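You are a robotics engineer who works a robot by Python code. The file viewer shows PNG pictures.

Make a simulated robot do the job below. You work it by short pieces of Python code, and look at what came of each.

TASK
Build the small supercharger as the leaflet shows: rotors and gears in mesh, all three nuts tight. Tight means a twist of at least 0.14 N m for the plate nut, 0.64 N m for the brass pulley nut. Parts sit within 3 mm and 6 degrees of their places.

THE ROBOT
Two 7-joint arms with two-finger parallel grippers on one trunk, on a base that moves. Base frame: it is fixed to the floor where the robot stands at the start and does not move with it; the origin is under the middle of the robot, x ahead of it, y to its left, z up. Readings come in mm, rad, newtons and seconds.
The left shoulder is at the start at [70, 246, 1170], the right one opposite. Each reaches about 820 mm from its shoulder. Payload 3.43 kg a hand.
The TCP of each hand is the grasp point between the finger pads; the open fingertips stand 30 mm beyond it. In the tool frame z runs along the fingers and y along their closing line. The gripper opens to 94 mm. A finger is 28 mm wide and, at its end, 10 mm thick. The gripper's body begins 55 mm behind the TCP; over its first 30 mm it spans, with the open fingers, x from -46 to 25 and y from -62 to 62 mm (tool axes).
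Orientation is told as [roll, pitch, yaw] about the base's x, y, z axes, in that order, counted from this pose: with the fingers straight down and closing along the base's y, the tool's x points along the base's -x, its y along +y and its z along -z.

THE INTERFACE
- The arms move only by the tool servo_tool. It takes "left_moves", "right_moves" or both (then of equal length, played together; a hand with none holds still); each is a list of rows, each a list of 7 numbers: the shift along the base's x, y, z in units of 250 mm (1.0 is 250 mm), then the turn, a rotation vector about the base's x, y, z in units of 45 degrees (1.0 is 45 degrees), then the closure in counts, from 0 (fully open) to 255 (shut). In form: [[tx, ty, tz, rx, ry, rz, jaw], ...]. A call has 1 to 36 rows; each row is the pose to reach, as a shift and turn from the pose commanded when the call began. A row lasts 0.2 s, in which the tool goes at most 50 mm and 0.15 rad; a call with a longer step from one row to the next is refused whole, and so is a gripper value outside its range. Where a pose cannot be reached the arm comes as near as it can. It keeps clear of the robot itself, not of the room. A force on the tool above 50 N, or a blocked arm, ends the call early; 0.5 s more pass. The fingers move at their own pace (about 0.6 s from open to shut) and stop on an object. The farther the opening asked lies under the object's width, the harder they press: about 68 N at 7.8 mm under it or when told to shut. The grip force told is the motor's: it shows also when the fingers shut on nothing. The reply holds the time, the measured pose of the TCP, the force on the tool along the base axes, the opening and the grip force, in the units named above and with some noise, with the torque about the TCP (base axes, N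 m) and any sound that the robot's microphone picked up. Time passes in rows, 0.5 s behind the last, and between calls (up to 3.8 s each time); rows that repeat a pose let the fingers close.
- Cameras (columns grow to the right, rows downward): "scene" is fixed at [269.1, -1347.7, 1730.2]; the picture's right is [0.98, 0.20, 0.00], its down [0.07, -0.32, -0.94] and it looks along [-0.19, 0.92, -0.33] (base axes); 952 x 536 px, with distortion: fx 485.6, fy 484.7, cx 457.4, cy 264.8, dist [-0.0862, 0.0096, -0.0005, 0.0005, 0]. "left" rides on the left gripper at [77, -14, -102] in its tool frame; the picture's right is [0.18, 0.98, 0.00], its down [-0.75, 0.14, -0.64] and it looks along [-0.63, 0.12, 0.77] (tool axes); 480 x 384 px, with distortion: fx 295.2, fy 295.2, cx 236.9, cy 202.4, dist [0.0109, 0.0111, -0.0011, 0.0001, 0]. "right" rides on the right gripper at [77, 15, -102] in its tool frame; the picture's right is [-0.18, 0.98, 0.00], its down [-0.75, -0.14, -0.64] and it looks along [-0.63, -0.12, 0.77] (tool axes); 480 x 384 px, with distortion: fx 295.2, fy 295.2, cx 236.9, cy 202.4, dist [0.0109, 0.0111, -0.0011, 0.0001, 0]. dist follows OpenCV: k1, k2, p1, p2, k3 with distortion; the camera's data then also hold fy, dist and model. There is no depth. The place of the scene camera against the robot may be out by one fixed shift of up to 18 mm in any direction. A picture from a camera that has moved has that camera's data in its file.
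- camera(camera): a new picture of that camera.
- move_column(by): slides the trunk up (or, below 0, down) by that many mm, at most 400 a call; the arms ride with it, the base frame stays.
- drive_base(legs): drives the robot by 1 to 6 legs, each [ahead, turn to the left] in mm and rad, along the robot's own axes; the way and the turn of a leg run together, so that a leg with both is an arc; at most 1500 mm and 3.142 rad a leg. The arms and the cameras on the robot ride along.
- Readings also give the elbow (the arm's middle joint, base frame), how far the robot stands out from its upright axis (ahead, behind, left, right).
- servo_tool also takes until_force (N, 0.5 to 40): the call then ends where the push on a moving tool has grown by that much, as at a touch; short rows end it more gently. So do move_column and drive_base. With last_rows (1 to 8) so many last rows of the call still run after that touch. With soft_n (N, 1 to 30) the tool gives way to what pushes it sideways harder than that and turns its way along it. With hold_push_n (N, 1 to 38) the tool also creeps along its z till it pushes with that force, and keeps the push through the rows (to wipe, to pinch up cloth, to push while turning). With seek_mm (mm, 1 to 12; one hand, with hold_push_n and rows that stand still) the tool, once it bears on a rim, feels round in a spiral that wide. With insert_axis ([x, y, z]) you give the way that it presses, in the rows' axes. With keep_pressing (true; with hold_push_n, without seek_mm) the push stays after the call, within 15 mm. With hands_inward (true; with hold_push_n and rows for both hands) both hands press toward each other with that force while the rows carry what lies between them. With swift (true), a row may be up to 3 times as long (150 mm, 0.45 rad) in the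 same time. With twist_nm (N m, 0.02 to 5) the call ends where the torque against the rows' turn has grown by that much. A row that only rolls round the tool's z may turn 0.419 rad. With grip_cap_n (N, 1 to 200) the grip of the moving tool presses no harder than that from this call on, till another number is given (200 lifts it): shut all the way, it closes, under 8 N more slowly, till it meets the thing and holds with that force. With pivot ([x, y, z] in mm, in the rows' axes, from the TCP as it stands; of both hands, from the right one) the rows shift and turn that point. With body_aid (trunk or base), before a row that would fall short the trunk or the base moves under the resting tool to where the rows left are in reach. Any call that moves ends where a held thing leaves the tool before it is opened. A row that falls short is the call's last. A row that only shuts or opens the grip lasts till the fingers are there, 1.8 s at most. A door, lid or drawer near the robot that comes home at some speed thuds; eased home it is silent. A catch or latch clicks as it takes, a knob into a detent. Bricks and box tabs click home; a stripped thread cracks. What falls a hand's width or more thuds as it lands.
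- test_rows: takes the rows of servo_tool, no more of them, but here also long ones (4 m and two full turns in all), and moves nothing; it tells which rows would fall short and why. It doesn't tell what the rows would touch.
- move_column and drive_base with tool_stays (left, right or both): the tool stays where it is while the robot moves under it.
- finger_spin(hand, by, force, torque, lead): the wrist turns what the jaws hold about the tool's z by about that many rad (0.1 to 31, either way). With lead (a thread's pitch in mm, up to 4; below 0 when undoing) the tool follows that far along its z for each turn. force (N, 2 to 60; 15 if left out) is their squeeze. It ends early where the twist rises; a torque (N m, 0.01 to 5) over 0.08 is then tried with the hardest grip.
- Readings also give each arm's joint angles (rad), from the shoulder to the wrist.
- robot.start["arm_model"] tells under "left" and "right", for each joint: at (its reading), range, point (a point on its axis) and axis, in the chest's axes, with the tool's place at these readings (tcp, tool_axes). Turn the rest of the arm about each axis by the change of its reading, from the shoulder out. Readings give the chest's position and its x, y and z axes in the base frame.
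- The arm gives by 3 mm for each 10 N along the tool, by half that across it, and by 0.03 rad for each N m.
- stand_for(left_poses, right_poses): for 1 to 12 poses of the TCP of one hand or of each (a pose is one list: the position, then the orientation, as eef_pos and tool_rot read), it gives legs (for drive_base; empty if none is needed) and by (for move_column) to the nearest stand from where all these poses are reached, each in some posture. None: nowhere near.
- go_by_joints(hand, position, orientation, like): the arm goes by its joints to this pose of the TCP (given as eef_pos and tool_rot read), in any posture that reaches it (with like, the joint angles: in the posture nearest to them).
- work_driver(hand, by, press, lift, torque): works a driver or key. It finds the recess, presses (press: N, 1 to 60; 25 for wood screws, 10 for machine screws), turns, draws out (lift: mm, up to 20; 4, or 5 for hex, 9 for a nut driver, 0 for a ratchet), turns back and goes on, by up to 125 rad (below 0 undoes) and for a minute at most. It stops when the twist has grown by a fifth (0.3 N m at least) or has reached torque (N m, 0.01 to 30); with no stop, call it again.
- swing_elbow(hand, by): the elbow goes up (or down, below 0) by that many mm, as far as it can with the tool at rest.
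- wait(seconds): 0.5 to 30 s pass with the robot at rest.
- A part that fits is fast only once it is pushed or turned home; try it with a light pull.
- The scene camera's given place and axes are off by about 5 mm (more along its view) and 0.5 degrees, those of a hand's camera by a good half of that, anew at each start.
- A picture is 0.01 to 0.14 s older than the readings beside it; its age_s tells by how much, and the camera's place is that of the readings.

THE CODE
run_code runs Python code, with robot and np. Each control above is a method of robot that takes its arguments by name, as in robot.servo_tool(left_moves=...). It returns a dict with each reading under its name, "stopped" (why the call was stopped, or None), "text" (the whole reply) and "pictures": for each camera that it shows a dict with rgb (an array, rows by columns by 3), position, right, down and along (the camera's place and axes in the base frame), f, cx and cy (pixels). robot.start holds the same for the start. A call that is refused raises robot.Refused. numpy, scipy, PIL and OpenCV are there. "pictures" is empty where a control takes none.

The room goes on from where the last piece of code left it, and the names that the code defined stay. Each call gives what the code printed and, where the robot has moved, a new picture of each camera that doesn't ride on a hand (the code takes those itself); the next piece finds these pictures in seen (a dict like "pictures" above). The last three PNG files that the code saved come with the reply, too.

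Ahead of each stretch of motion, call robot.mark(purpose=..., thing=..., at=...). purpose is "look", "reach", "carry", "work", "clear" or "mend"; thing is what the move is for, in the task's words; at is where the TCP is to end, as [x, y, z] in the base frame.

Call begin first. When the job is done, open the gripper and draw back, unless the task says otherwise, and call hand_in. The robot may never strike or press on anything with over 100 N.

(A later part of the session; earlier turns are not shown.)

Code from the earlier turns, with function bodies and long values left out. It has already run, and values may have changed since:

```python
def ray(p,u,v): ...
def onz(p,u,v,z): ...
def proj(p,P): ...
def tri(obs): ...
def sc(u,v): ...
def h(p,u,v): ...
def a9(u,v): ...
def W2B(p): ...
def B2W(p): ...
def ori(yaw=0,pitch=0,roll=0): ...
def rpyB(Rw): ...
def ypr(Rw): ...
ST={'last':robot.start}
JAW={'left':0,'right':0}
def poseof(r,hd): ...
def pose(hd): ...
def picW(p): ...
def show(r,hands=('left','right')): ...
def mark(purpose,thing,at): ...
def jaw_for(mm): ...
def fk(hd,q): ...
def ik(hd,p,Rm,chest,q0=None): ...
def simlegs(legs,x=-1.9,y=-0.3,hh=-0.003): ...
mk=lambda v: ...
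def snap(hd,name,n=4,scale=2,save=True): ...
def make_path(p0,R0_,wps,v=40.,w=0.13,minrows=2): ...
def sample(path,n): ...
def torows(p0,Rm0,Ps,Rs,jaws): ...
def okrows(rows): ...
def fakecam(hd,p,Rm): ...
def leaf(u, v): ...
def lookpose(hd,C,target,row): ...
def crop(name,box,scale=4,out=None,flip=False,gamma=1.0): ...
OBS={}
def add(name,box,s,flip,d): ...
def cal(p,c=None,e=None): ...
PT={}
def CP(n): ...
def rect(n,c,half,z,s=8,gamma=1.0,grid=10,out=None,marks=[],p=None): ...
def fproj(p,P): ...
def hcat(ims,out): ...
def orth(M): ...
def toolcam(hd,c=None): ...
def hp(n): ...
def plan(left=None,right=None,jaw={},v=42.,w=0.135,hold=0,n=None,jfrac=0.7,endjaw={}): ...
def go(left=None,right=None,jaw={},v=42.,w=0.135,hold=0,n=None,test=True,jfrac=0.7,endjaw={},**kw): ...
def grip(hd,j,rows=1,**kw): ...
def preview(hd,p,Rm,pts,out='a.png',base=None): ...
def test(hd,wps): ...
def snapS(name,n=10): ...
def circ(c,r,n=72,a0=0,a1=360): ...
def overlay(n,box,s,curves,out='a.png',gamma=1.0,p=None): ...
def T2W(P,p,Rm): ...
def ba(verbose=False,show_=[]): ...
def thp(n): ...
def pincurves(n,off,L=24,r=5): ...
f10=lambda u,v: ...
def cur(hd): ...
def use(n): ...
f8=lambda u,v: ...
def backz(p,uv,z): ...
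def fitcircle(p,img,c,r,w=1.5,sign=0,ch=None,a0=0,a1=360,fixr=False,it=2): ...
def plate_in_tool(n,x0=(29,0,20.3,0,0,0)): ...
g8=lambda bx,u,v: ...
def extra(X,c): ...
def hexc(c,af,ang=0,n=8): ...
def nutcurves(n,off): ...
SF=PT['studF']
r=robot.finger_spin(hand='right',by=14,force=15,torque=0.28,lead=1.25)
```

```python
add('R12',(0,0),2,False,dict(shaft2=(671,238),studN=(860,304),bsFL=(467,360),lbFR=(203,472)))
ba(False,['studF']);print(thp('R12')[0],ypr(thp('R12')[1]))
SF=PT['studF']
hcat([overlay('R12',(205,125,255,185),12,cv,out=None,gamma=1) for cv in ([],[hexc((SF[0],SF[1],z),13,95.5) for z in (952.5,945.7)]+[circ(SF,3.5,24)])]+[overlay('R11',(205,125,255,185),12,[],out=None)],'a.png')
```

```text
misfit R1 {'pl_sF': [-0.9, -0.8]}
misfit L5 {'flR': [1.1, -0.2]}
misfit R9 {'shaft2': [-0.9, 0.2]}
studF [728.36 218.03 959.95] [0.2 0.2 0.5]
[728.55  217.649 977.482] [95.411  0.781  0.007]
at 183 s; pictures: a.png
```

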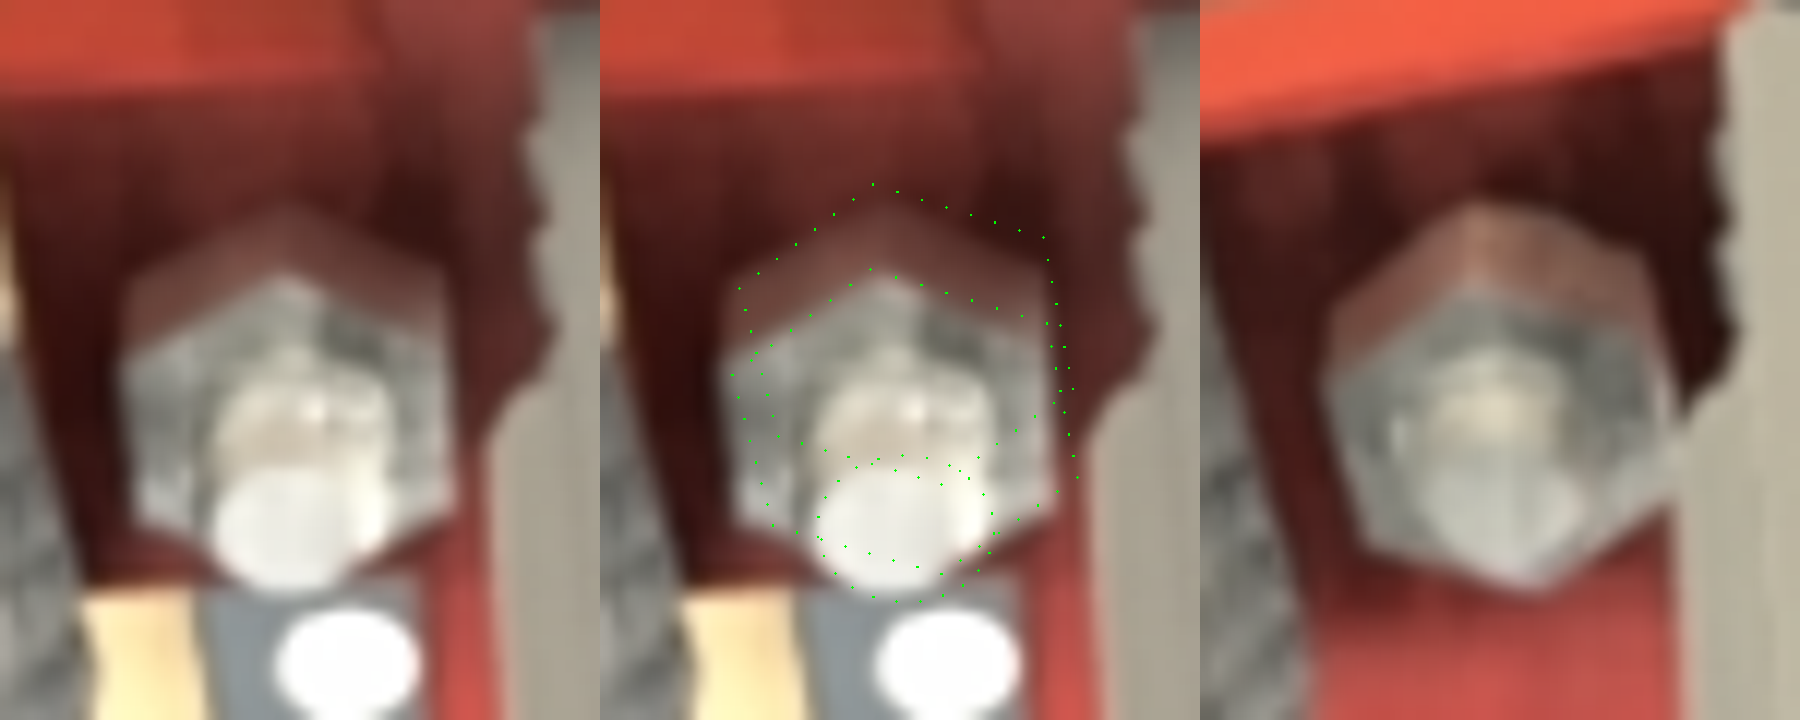

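```python
r=robot.finger_spin(hand='right',by=9,force=20,torque=0.28,lead=1.25);show(r,['right'])
snap('right','R13',8)
```

```text
t 224.2 stopped: None
  right [729.3 215.8 976.4] ypr [120.5   1.   -0.3] F [-0.2 -0.7  0. ] T [-0.02  0.03 -0.01] open 22.0 grip 0.1 q [1.81 0.28 1.3  1.66 1.32 1.6  1.89]
  > fingers rolled: 9.006
  > strokes: 5
at 224 s; pictures: scene, R13.png
```

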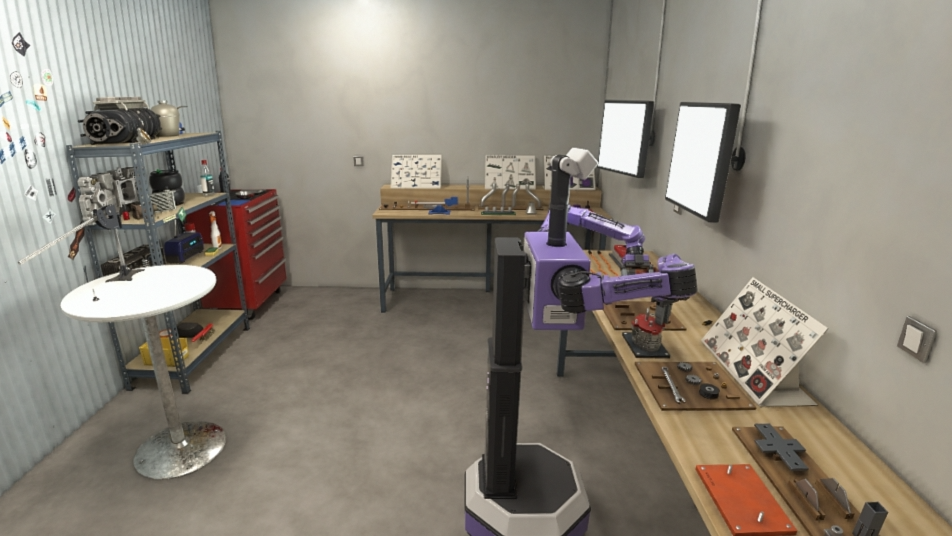

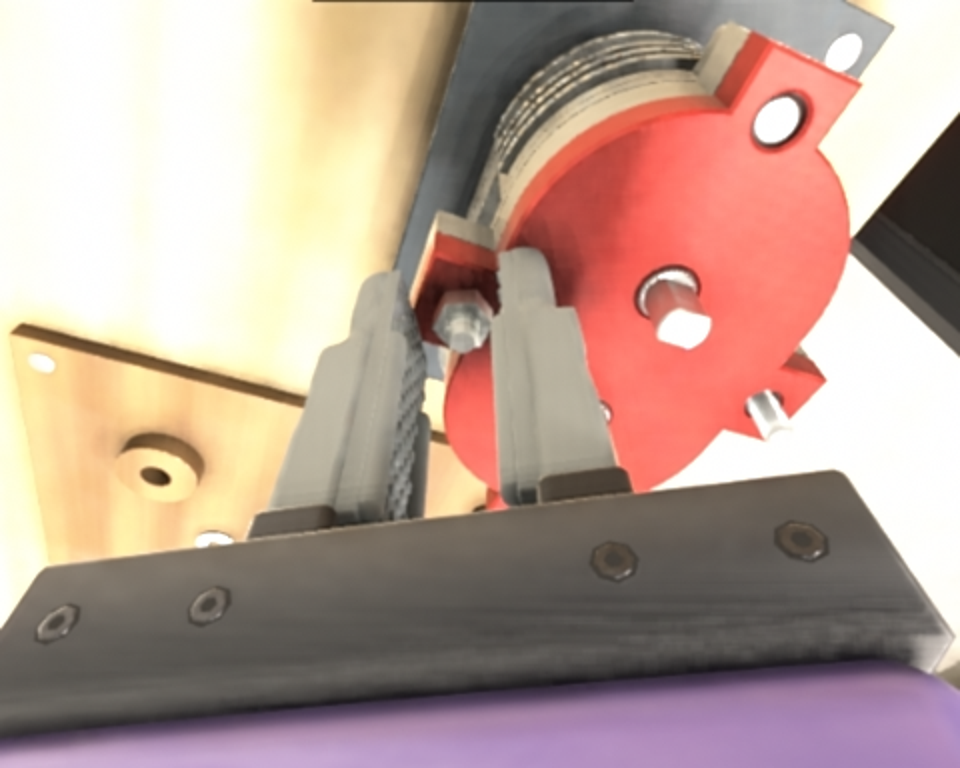

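```python
add('R13',(0,0),2,False,dict(shaft2=(684,329),pinR=(777,120),bsNR=(845,50),lbFR=(42,362),studN=(775,427)))
ba(False,['studF']);print(thp('R13')[0],ypr(thp('R13')[1]))
SF=PT['studF']
hcat([rect(n,SF,12,952.7,22,grid=5) for n in ('R11','R12','R13')],'a.png')
print(r['text'])
```

```text
misfit R1 {'pl_sF': [-0.9, -0.8]}
misfit L5 {'flR': [1.1, -0.2]}
misfit L17 {'bsFL': [-0.9, 0.1]}
misfit R9 {'shaft2': [-0.9, 0.2]}
misfit R13 {'studN': [2.7, 2.3]}
studF [728.53 218.02 959.79] [0.2 0.2 0.5]
[730.153 216.933 977.68 ] [120.404   0.939  -0.263]
t: 224.2
left_eef_pos: [614.2, 545.8, 1028.9]
left_tool_rot: [-0.003, -0.657, -1.391]
left_wrist_force: [-0.4, 0.2, -0.1]
left_mean force: [-0.02, 0.13, -0.31]
left_ft_torque: [-0.02, -0.01, 0.01]
left_opening: 93.9
left_gripper_force: 0.1
left_joint angles: [2.498, 1.25, 0.572, 2.04, -0.429, -1.229, -0.838]
left_elbow: [283.6, 775.8, 1240.8]
right_eef_pos: [680.7, 339.2, 976.4]
right_tool_rot: [-0.005, -0.017, 2.278]
right_wrist_force: [-0.1, -0.7, 0.0]
right_mean force: [-0.24, -0.03, 0.07]
right_ft_torque: [-0.03, 0.03, -0.01]
right_opening: 22.0
right_gripper_force: 0.1
right_joint angles: [1.812, 0.283, 1.302, 1.655, 1.321, 1.602, 1.894]
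right_elbow: [632.6, 11.3, 1232.9]
trunk travel left (down, up): [-751.0, 89.0]
robot x, y, heading: [230.1, 236.9, 0.194]
stands out: [521.0, 272.0, 592.0, 365.0]
chest position: [233.1, 238.9, 1171.1]
chest axes: [[0.9815, 0.1915, -0.0001], [-0.1915, 0.9815, -0.0001], [0.0, 0.0001, 1.0]]
fingers rolled: 9.006
strokes: 5
at 224 s; pictures: a.png
```

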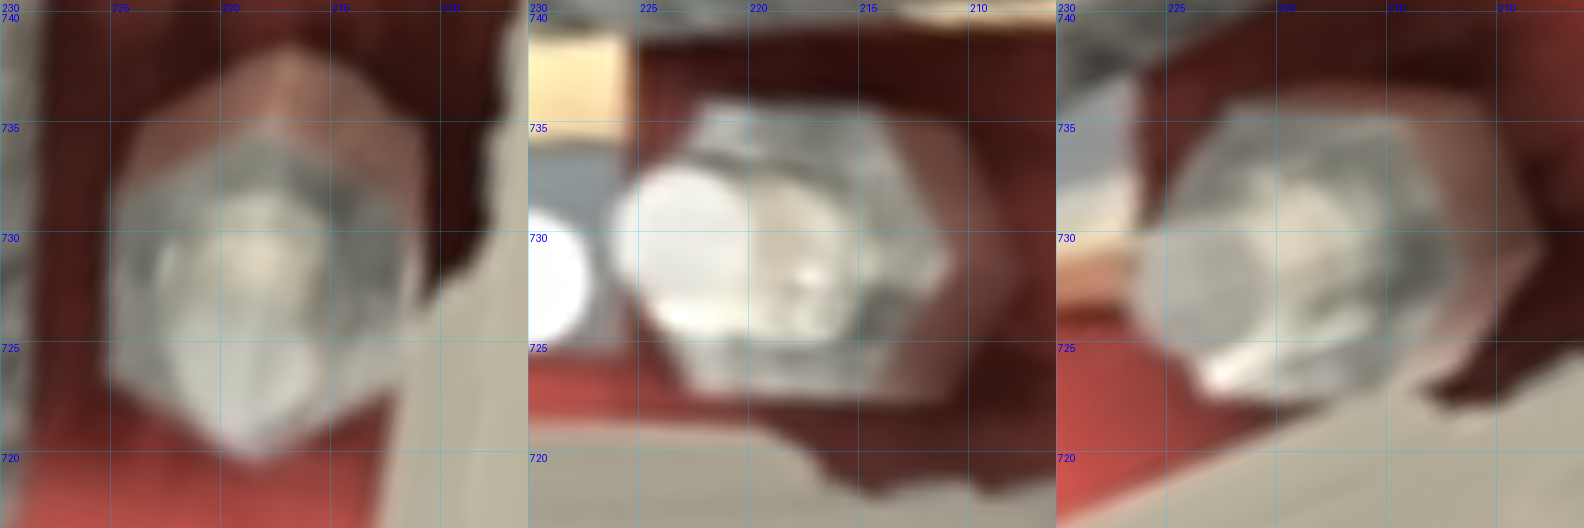

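```python
del OBS[('R13','studN')]
ba(False,[]);use('R13')
go(right=[((728.5,218.0,977.6),ori(145))],hold=2,endjaw={'right':255},jaw={'right':jaw_for(22)}) if JAW.update(right=jaw_for(22)) is None else None
def turn(hd,ang,step,jaw=255,dz=0,hold=0,**kw):
    "turn clockwise (seen from above) by ang rad about the tool's z"
    p,Rm=cur(hd);n=int(np.ceil(abs(ang)/step));ax=W2B(Rm[:,2])
    rows=[[0,0,dz*(k+1)/n/250]+[float(x) for x in ax*ang*(k+1)/n/(np.pi/4)]+[float(jaw)] for k in range(n)]
    r=robot.servo_tool(**{hd+'_moves':rows+[rows[-1]]*hold},**kw);JAW[hd]=jaw;show(r,[hd]);return r
r=turn('right',0.5,0.015,twist_nm=0.26)
snap('right','R14',6)
```

```text
misfit R1 {'pl_sF': [-0.9, -0.8]}
misfit L5 {'flR': [1.1, -0.2]}
misfit R9 {'shaft2': [-1.0, 0.2]}
t 226.3 stopped: None
  right [728.9 217.5 977.6] ypr [145.1   0.1   0.2] F [-0.9 -0.7  0.7] T [-0.11  0.05 -0.03] open 11.9 grip 67.9 q [1.84 0.26 1.28 1.64 1.34 1.6  1.47]
  > right joints allow a turn about the tool's z of: [1.571, -4.363]
   cam-pose right [729.3 218.2 977.4] [145.01   0.09   0.19]
t 227.4 stopped: stopped in row 3 (right hand): the torque grew by the amount asked; the commanded pose is now the measured one
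  right [728.9 217.5 977.6] ypr [144.1  -0.1   0.2] F [-0.4 -0.2  0. ] T [-0.06  0.   -0.16] open 11.9 grip 67.6 q [1.84 0.26 1.28 1.65 1.34 1.6  1.49]
  > right joints allow a turn about the tool's z of: [1.571, -4.363]
  > stopped in row 3 (right hand): the torque grew by the amount asked; the commanded pose is now the measured one
at 227 s; pictures: scene, R14.png
```

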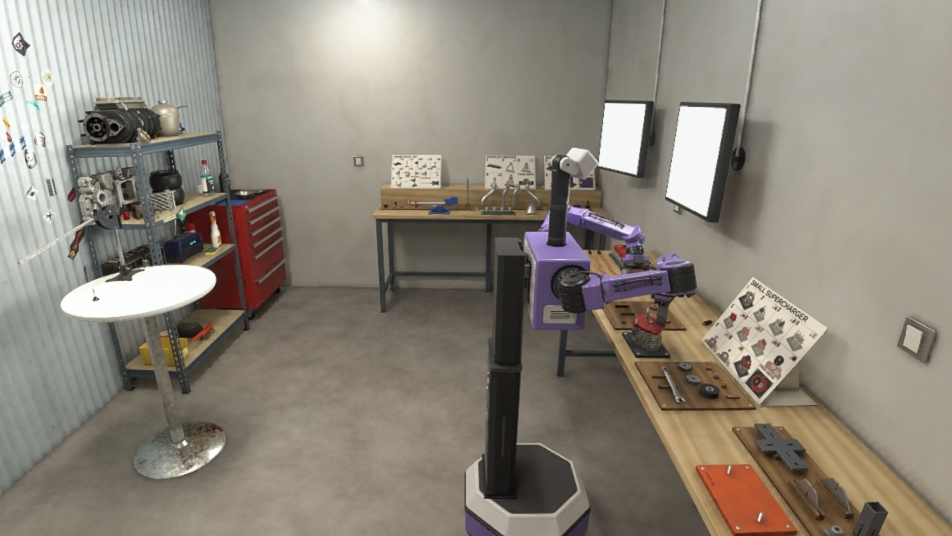

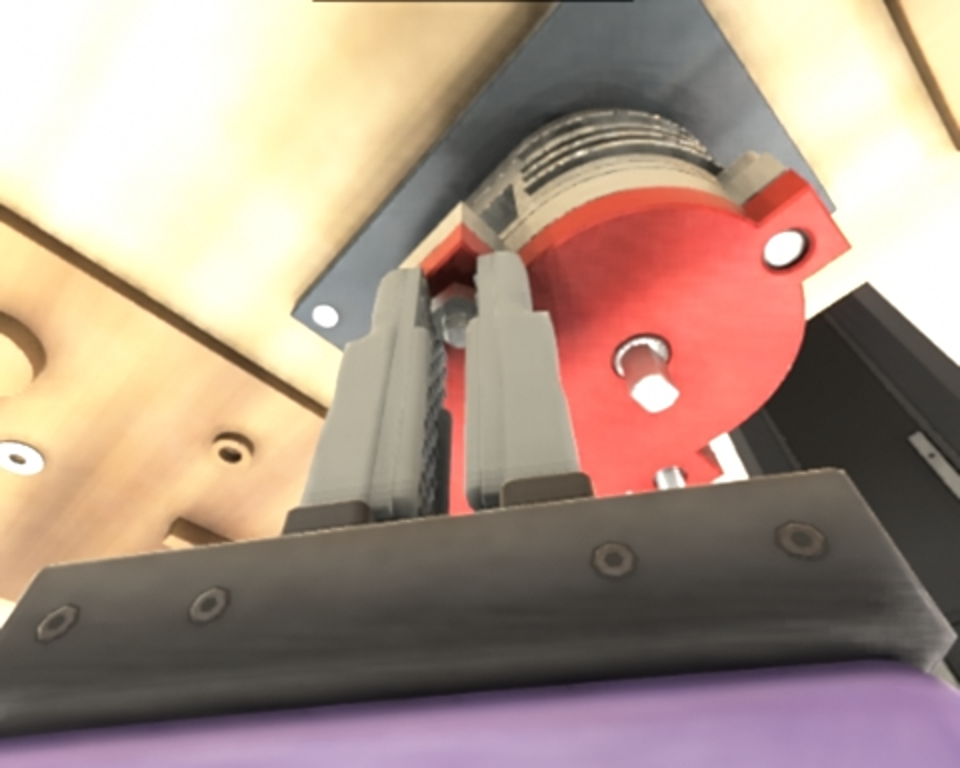

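```python
r=turn('right',0.02,0.007,hold=3)
print(r['right_ft_torque'])
```

```text
t 228.7 stopped: None
  right [728.9 217.5 977.6] ypr [143.4  -0.1   0.1] F [ 0.8 -1.8  0. ] T [-0.09  0.07  0.06] open 11.9 grip 67.9 q [1.84 0.26 1.28 1.65 1.34 1.6  1.5 ]
  > right joints allow a turn about the tool's z of: [1.571, -4.363]
[-0.1, 0.05, 0.06]
at 229 s; pictures: scene
```

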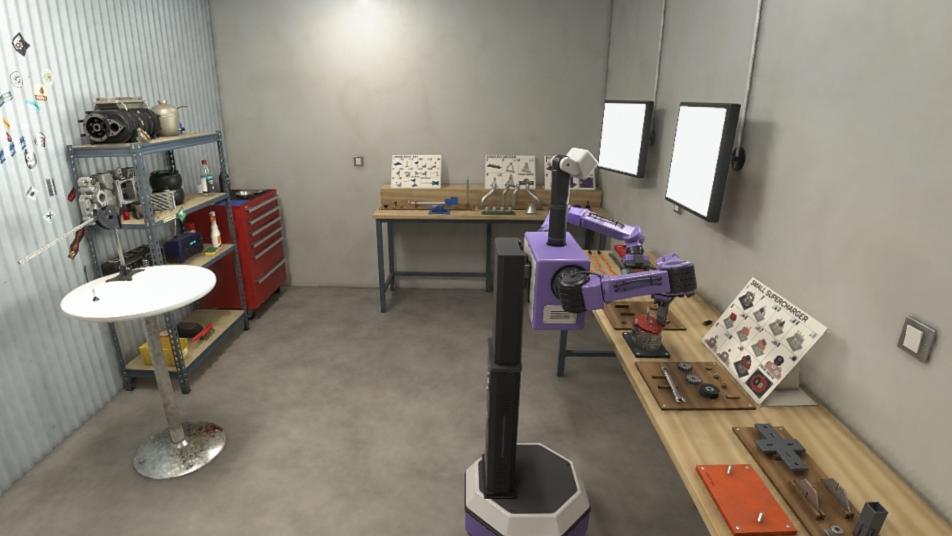

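```python
def tighten(hd,target,first=0.02,maxn=8,k=11.):
    for i in range(maxn):
        tz=ST['last'][hd+'_ft_torque'][2]
        if tz>=target: break
        a=float(np.clip((target*1.15-tz)/k,0.012,0.06))
        turn(hd,a,0.012,hold=2)
tighten('right',0.24,maxn=4)
snap('right','R15',6,save=False)
hcat([overlay(n,(205,125,255,185),12,[],out=None) for n in ('R14','R15')],'a.png')
```

```text
t 229.6 stopped: None
  right [728.9 217.5 977.6] ypr [142.6  -0.1   0.1] F [ 0.8 -0.  -0.9] T [-0.1   0.12  0.19] open 11.9 grip 67.8 q [1.84 0.26 1.28 1.65 1.34 1.6  1.51]
  > right joints allow a turn about the tool's z of: [1.571, -4.538]
t 230.3 stopped: None
  right [728.9 217.5 977.6] ypr [141.9   0.1   0.1] F [-0.2 -0.7  0.4] T [-0.07  0.18  0.21] open 11.9 grip 67.9 q [1.83 0.26 1.28 1.65 1.34 1.6  1.52]
  > right joints allow a turn about the tool's z of: [2.269, -4.538]
t 231.0 stopped: None
  right [728.9 217.5 977.6] ypr [141.3  -0.2   0.1] F [ 0.5 -0.2 -0.4] T [-0.04 -0.1   0.12] open 11.9 grip 68.1 q [1.83 0.26 1.28 1.65 1.34 1.6  1.54]
  > right joints allow a turn about the tool's z of: [2.269, -4.538]
t 231.9 stopped: None
  right [728.9 217.5 977.6] ypr [140.5  -0.1   0.2] F [-0.9 -0.6  0.7] T [ 0.11 -0.16  0.19] open 11.9 grip 68.5 q [1.83 0.26 1.28 1.65 1.34 1.6  1.55]
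  > right joints allow a turn about the tool's z of: [2.269, -4.538]
at 232 s; pictures: scene, a.png
```

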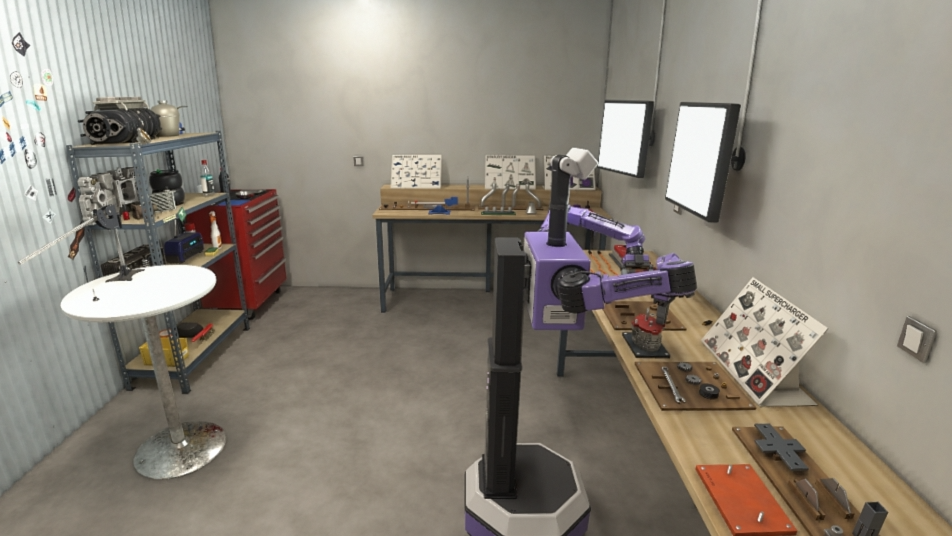

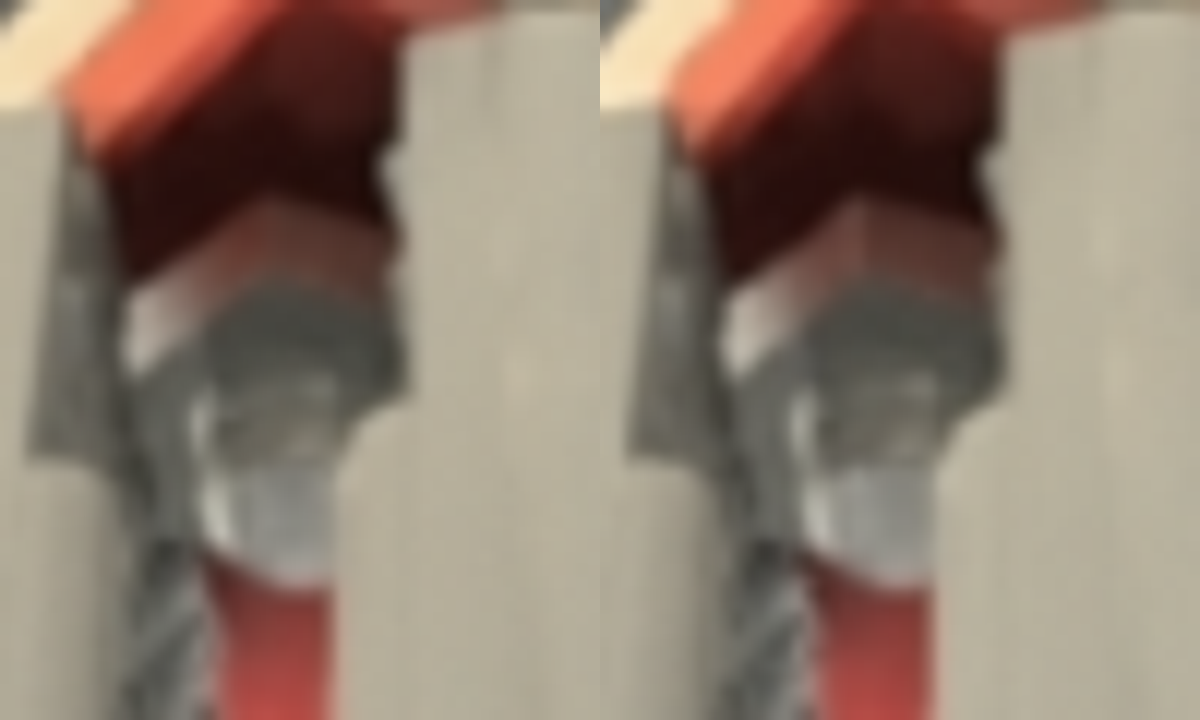

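```python
r=turn('right',0.3,0.02,twist_nm=0.15)
snap('right','R16',6,save=False)
hcat([overlay(n,(205,125,255,185),12,[],out=None) for n in ('R14','R15','R16')],'a.png')
```

```text
t 236.0 stopped: None
  right [729.  217.6 977.6] ypr [123.4  -0.1   0.1] F [ 0.1  1.  -0.2] T [-0.06  0.16  0.3 ] open 12.0 grip 68.3 q [1.82 0.26 1.3  1.65 1.32 1.62 1.84]
  > right joints allow a turn about the tool's z of: [1.222, -4.887]
at 236 s; pictures: scene, a.png
```

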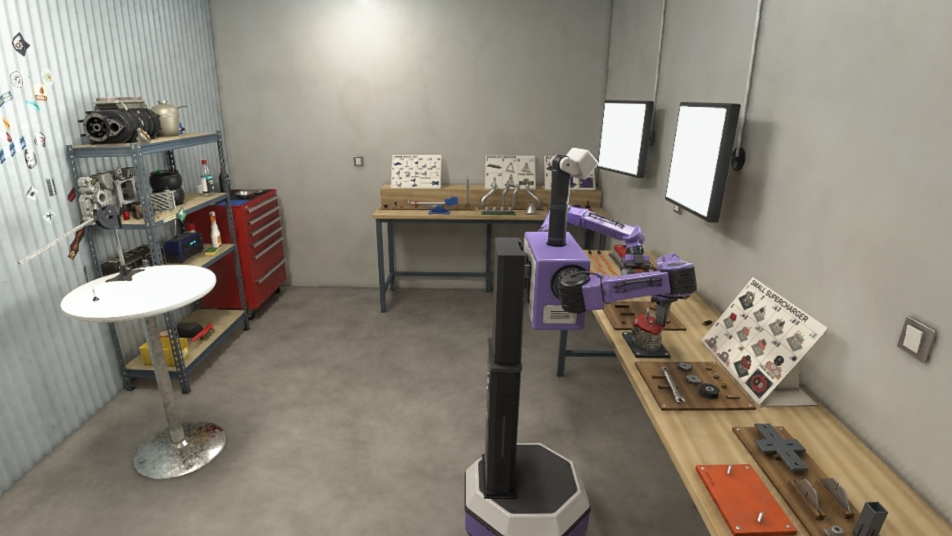

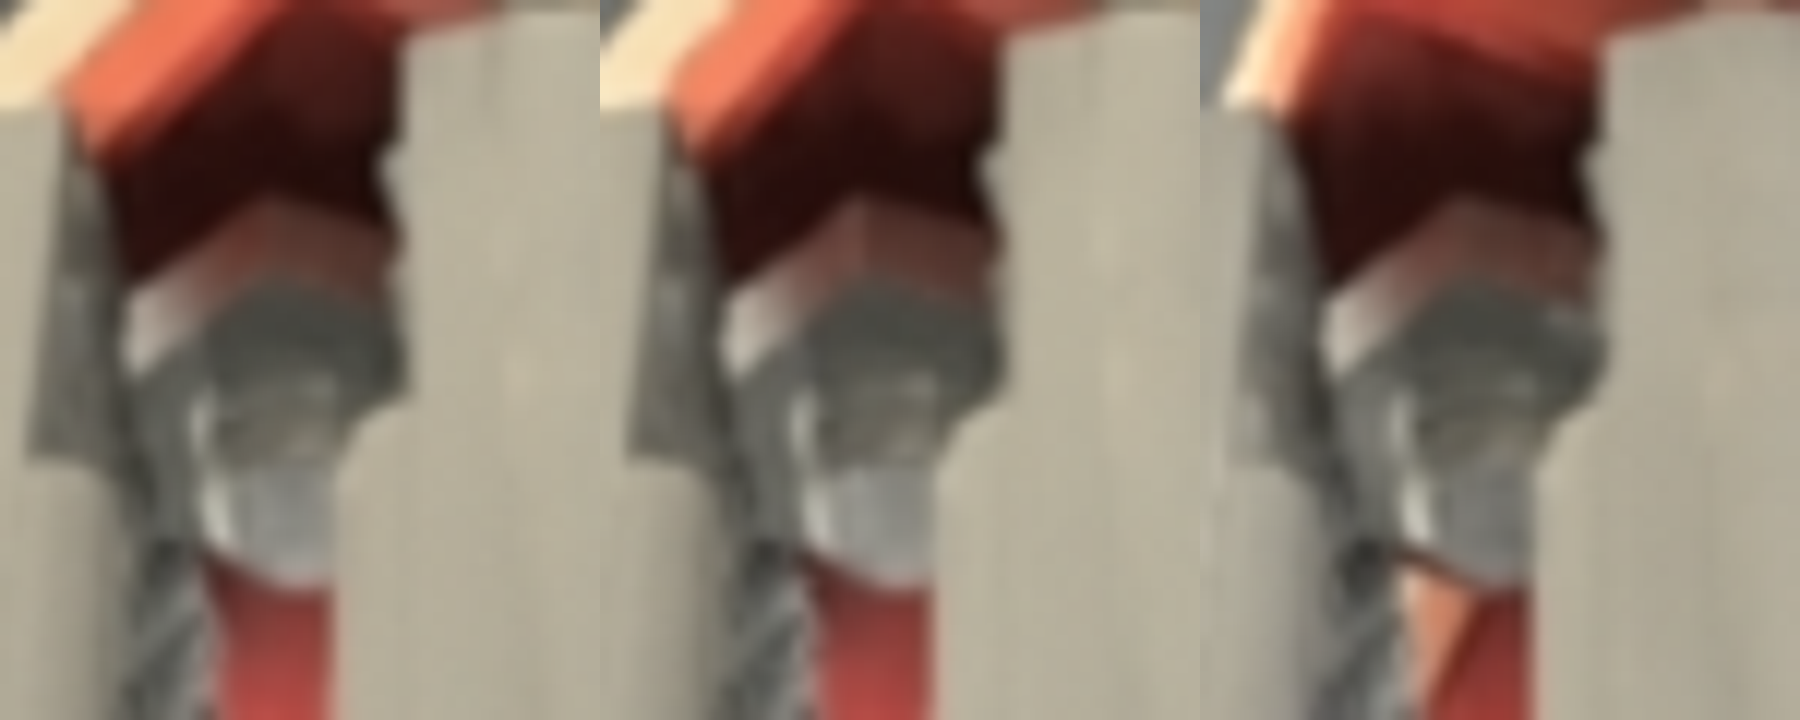

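```python
p,Rm=cur('right');B=PT['nutB'];print(B)
mark('clear','the first steel nut',p+[0,0,35])
grip('right',jaw_for(24))
mark('reach','the second steel nut',(B[0],B[1],898))
go(right=[(p+[0,0,22],Rm),(p+[12,-12,42],ori(-225)),((800,90,1010),ori(-165)),((838,-8,965),ori(-125)),((B[0],B[1],936),ori(-120))],jaw={'right':jaw_for(32)},hold=2)
snap('right','R17',8);snap('left','L35',8,save=False)
crop('L35',(150,130,275,215),10,flip=True,out='a.png')
```

```text
[842.579 -17.347 873.807]
t 236.6 stopped: None
  right [729.2 217.8 977.5] ypr [122.8  -0.2   0.2] F [ 0.2 -0.4  0.4] T [ 0.03  0.01 -0.01] open 23.9 grip 0.0 q [1.82 0.26 1.3  1.64 1.32 1.62 1.86]
  > right joints allow a turn about the tool's z of: [1.222, -4.887]
t 240.7 stopped: None
  right [840.8 -17.3 936. ] ypr [-120.2    0.1   -0.3] F [-0.5  0.1 -0.5] T [ 0.02  0.03 -0.03] open 31.9 grip 0.0 q [ 1.85  0.68  1.04  1.49  1.4   1.49 -0.75]
  > right joints allow a turn about the tool's z of: [3.84, -2.269]
   cam-pose right [841.3 -17.2 935.5] [-120.22    0.11   -0.3 ]
at 241 s; pictures: scene, R17.png, a.png
```

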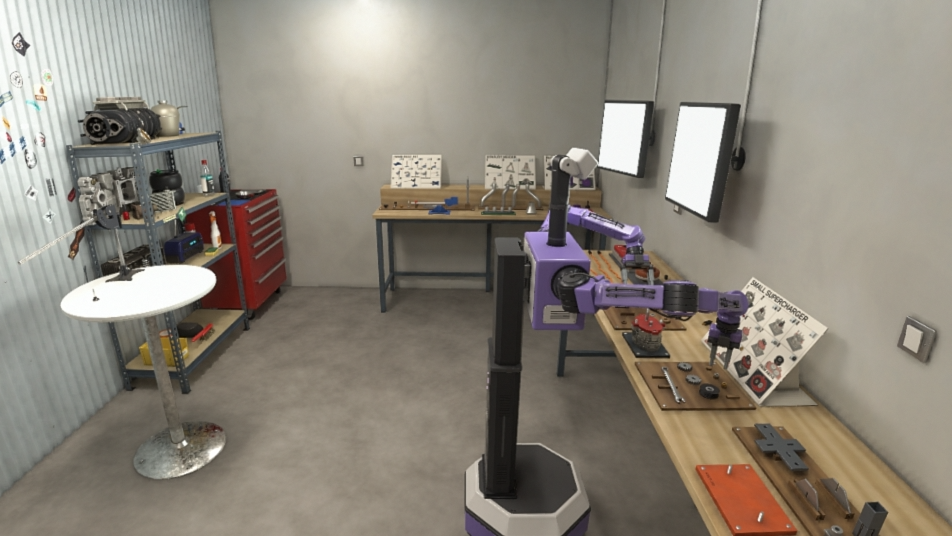

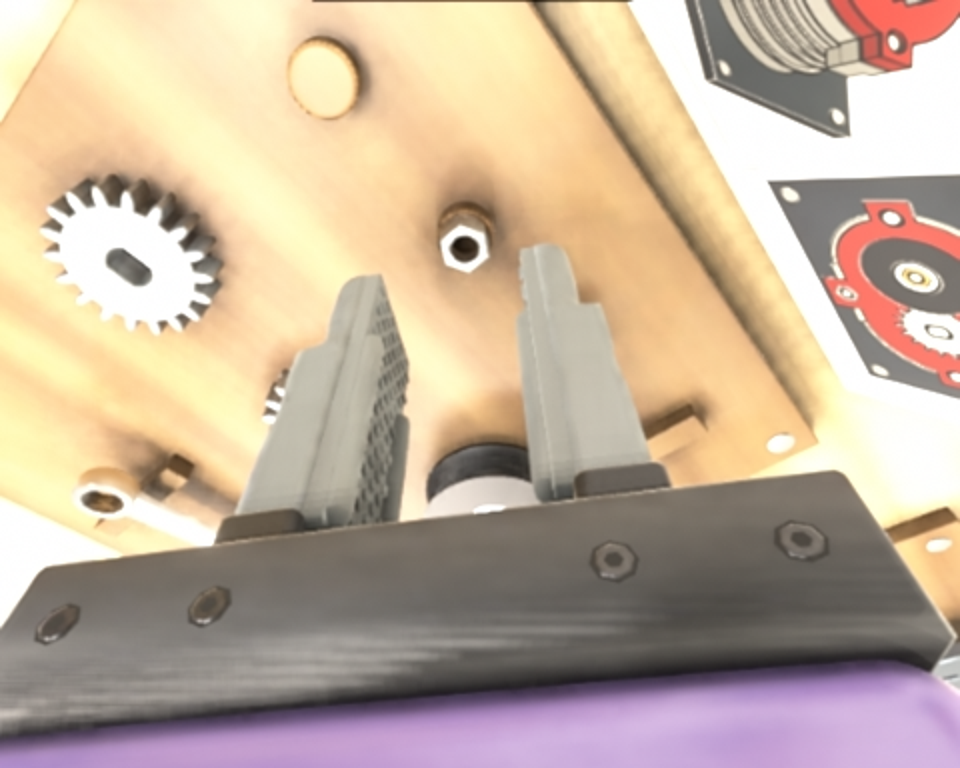

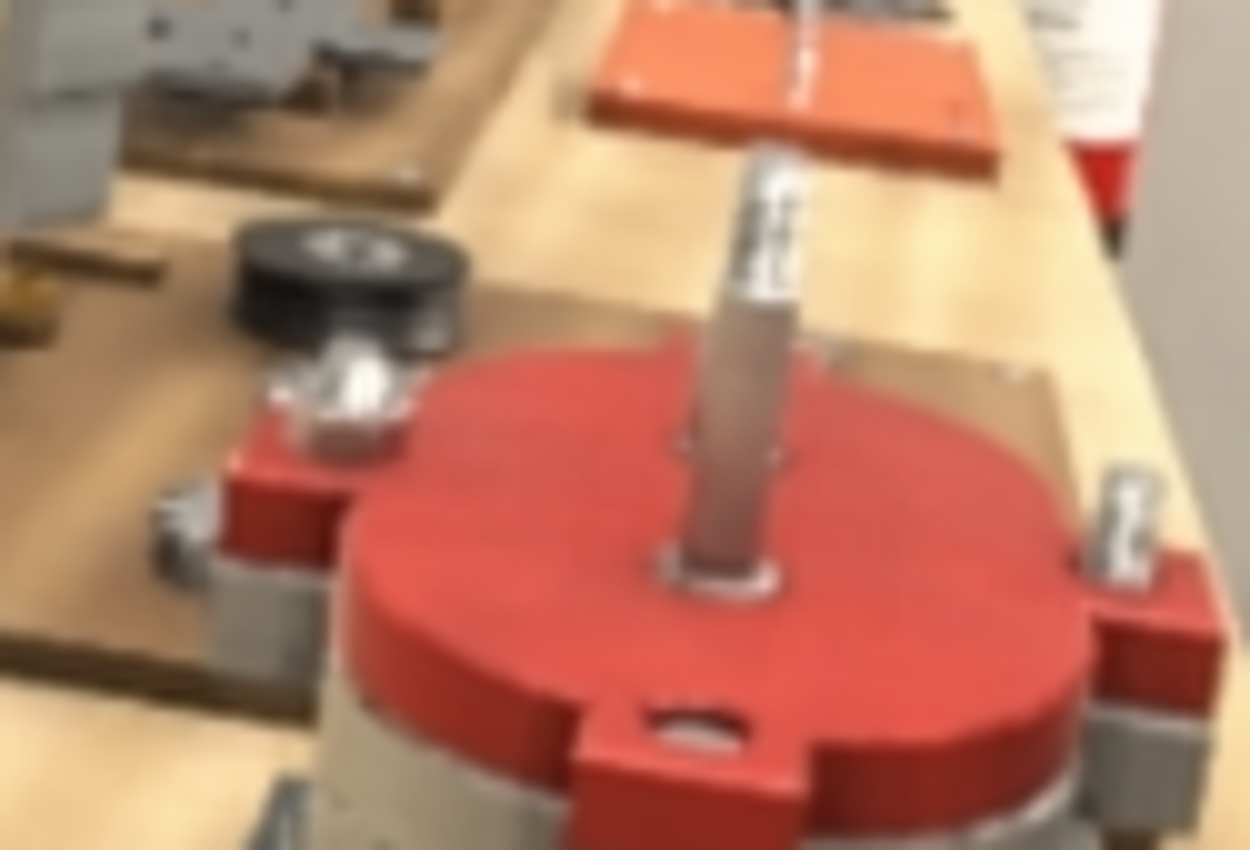

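```python
add('R17',(0,0),2,False,dict(nutB=(465,248),gearA=(128,266),ring=(102,499)))
ba(False,['nutB']);use('R17');print(cur('right')[0])
B=PT['nutB'];SN=PT['studN']
mark('reach','the second steel nut',(B[0],B[1],898.2))
go(right=[((B[0],B[1],898.2),ori(-120))],jaw={'right':jaw_for(24)},v=14,hold=2,endjaw={'right':255})
snap('right','R18',6,save=False)
assert 10<ST['last']['right_opening']<14
p,Rm=cur('right')
mark('carry','the second steel nut',(SN[0],SN[1],983))
go(right=[(p+[0,0,14],Rm),((828,0,965),ori(-110)),((715,125,1022),ori(-55)),((645,207,1020),ori(-20)),((SN[0],SN[1],1003),ori(-15))],v=36,hold=3)
snap('right','R19',8)
```

```text
misfit R1 {'pl_sF': [-0.9, -0.8]}
misfit L5 {'flR': [1.1, -0.2]}
misfit L27 {'ring': [0.0, 1.0]}
misfit R9 {'shaft2': [-1.1, 0.2]}
nutB [842.72 -17.28 873.79] [0.3 0.3 0.5]
[841.125 -17.954 935.225]
t 243.0 stopped: None
  right [843.8 -17.5 898.9] ypr [-119.8   -0.1    0.2] F [ 0.1 -0.1  0.1] T [ 0.03  0.   -0.02] open 11.4 grip 67.6 q [ 1.78  0.66  1.03  1.46  1.39  1.41 -0.72]
  > right joints allow a turn about the tool's z of: [3.84, -2.269]
   cam-pose right [843.7 -17.  898.3] [-119.81   -0.11    0.12]
t 246.9 stopped: None
  right [ 636.1  218.  1004.2] ypr [-15.1   0.2   0. ] F [ 0.1  0.2 -0.2] T [-0.03  0.01  0.  ] open 11.4 grip 68.5 q [ 2.02  0.3   1.26  1.97  1.48  1.5  -1.74]
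  > right joints allow a turn about the tool's z of: [5.585, -1.222]
   cam-pose right [ 636.7  218.1 1004.3] [-15.07   0.25  -0.05]
at 247 s; pictures: scene, R19.png
```

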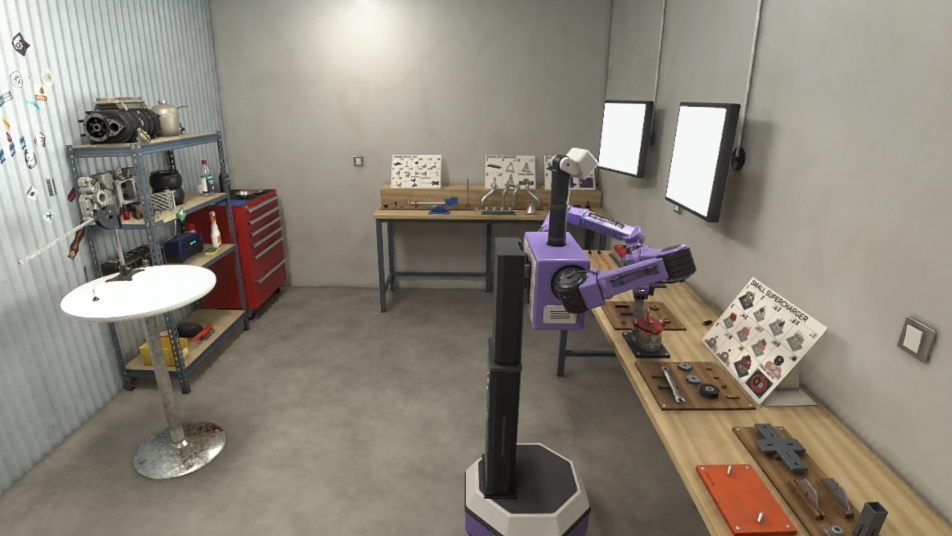

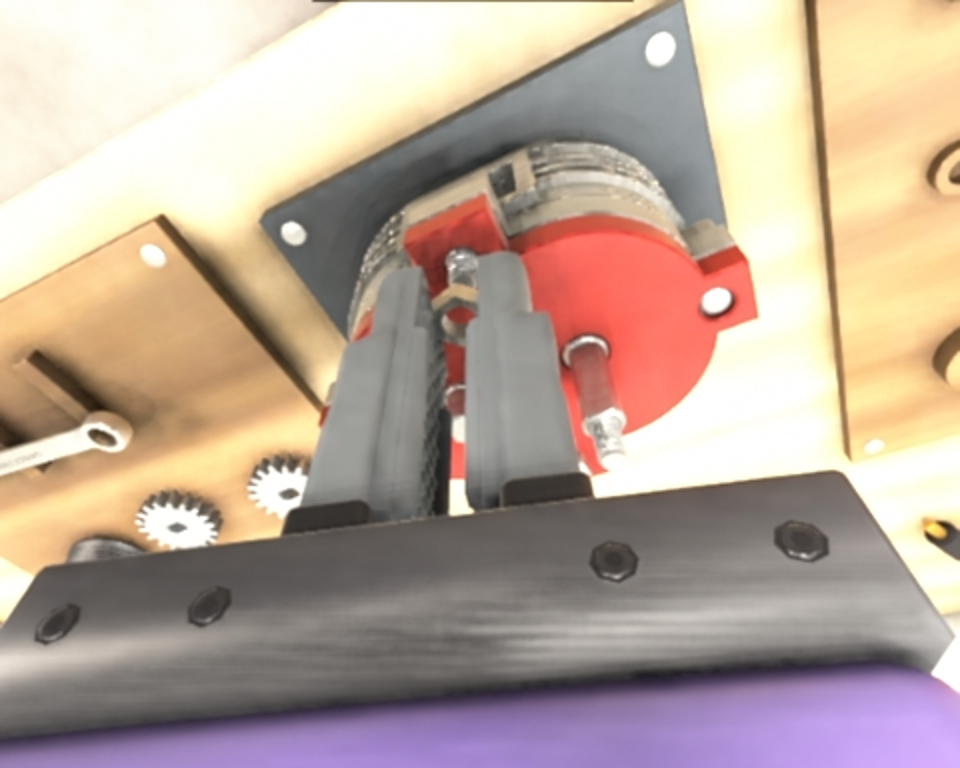

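```python
add('R19',(0,0),2,False,dict(bsNR=(293,233),bsNL=(660,48),pinL=(716,301),rbNL=(152,255),lbFR=(874,446),gearA=(291,493),gearB=(176,527),shaft=(613,460)))
ba(False,['studN']);use('R19');print(cur('right')[0],ypr(cur('right')[1]));SN=PT['studN']
hcat([overlay('R19',(205,115,260,180),14,nutcurves('R19',np.array([-0.6,0,24.5]))+[circ(SN,4,24),circ(SN-[0,0,14],4,24)],out=None),overlay('R8',(205,115,260,180),14,nutcurves('R8',np.array([0.2,0,24.3])),out=None)],'a.png')
```

```text
misfit R1 {'pl_sF': [-0.9, -0.8]}
misfit L5 {'flR': [1.1, -0.2]}
misfit L27 {'ring': [0.0, 1.0]}
misfit R9 {'shaft2': [-1.1, 0.2]}
studN [636.78 217.56 959.61] [0.2 0.2 0.4]
[ 636.497  217.679 1003.386] [-15.074   0.243  -0.128]
at 247 s; pictures: a.png
```

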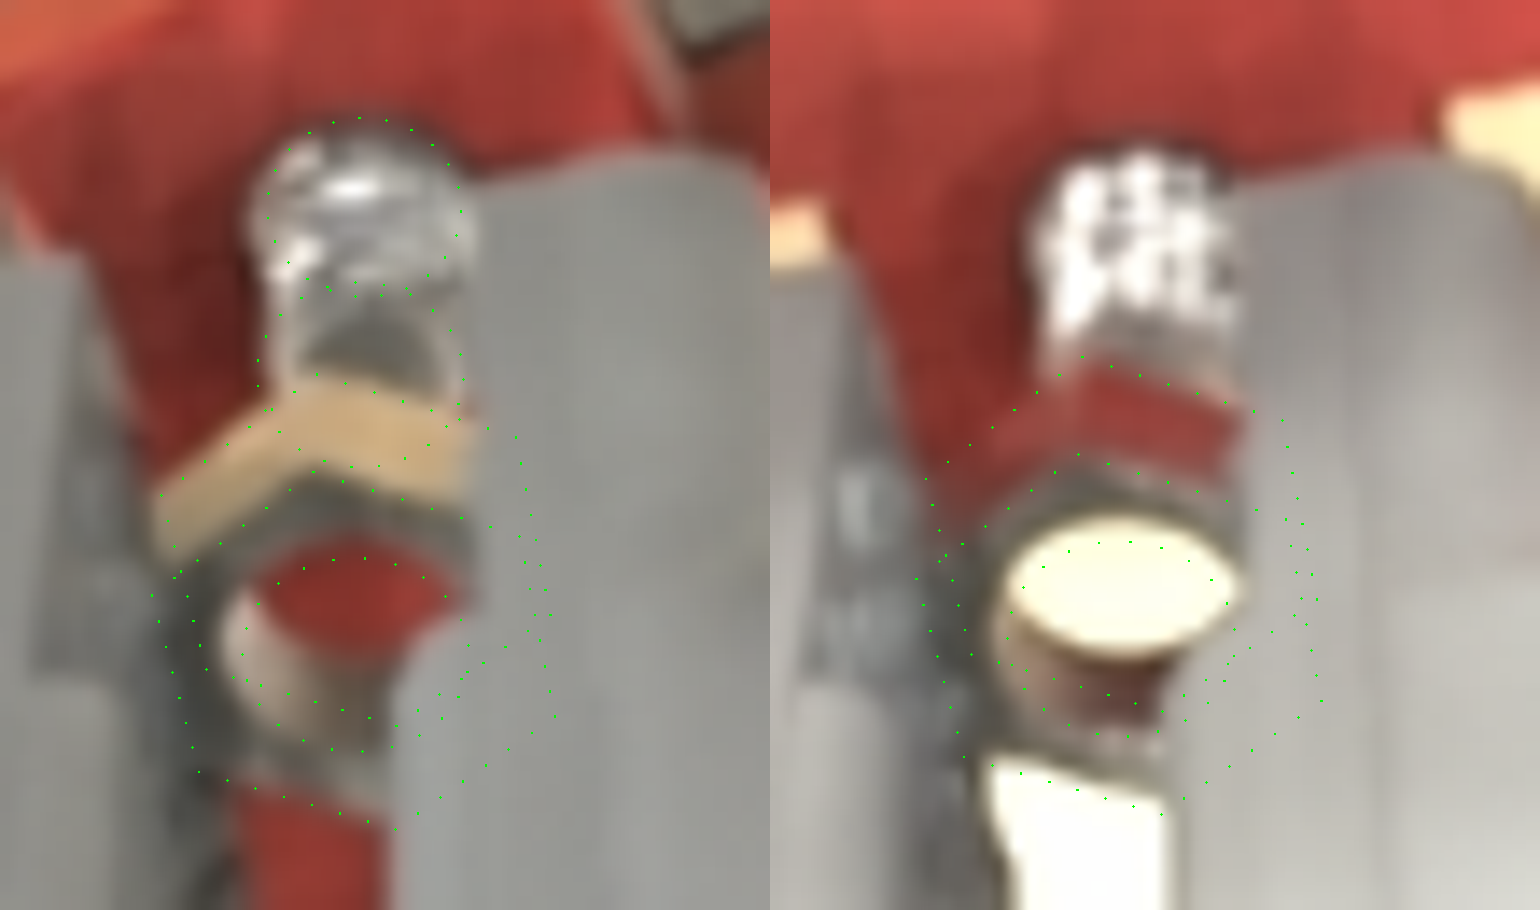

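```python
Rn=ori(-15)
r=go(right=[((636.4,217.7,998),Rn),((636.4,217.7,976),Rn)],v=2.5,until_force=4)
snap('right','R20',6,save=False)
z=cur('right')[0][2]
hcat([overlay(n,(205,115,260,180),12,[],out=None,gamma=.8) for n in ('R20','R10')],'a.png')
if r['stopped'] and 980<z<985:
    mark('work','the second steel nut',(636.6,217.6,977))
    r=robot.finger_spin(hand='right',by=28,force=40,torque=0.28,lead=1.25);show(r,['right']);JAW['right']=jaw_for(r['right_opening'])
    snap('right','R21',8)
```

```text
t 249.8 stopped: stopped in row 12 (right hand): the force on the tool changed by as much as was asked; the commanded pose now lies on the row's line, as far along as the tool got
  right [636.9 217.1 981.4] ypr [-15.   -0.3   0.4] F [ 1.7  0.5 -0.3] T [-0.01 -0.07  0.  ] open 11.4 grip 67.4 q [ 1.98  0.29  1.23  1.97  1.45  1.45 -1.72]
  > right joints allow a turn about the tool's z of: [5.585, -1.222]
  > stopped in row 12 (right hand): the force on the tool changed by as much as was asked; the commanded pose now lies on the row's line, as far along as the tool got
   cam-pose right [637.3 218.1 981.7] [-15.1   -0.27   0.37]
t 310.6 stopped: None
  right [636.1 218.1 979.3] ypr [44.9  0.2 -0.6] F [-0.2 -0.3  0.6] T [-0.03  0.02  0.01] open 20.1 grip 0.1 q [1.19 0.3  1.88 1.98 0.36 2.42 3.03]
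  > fingers rolled: 20.944
  > strokes: 7
at 311 s; pictures: scene, a.png, R21.png
```

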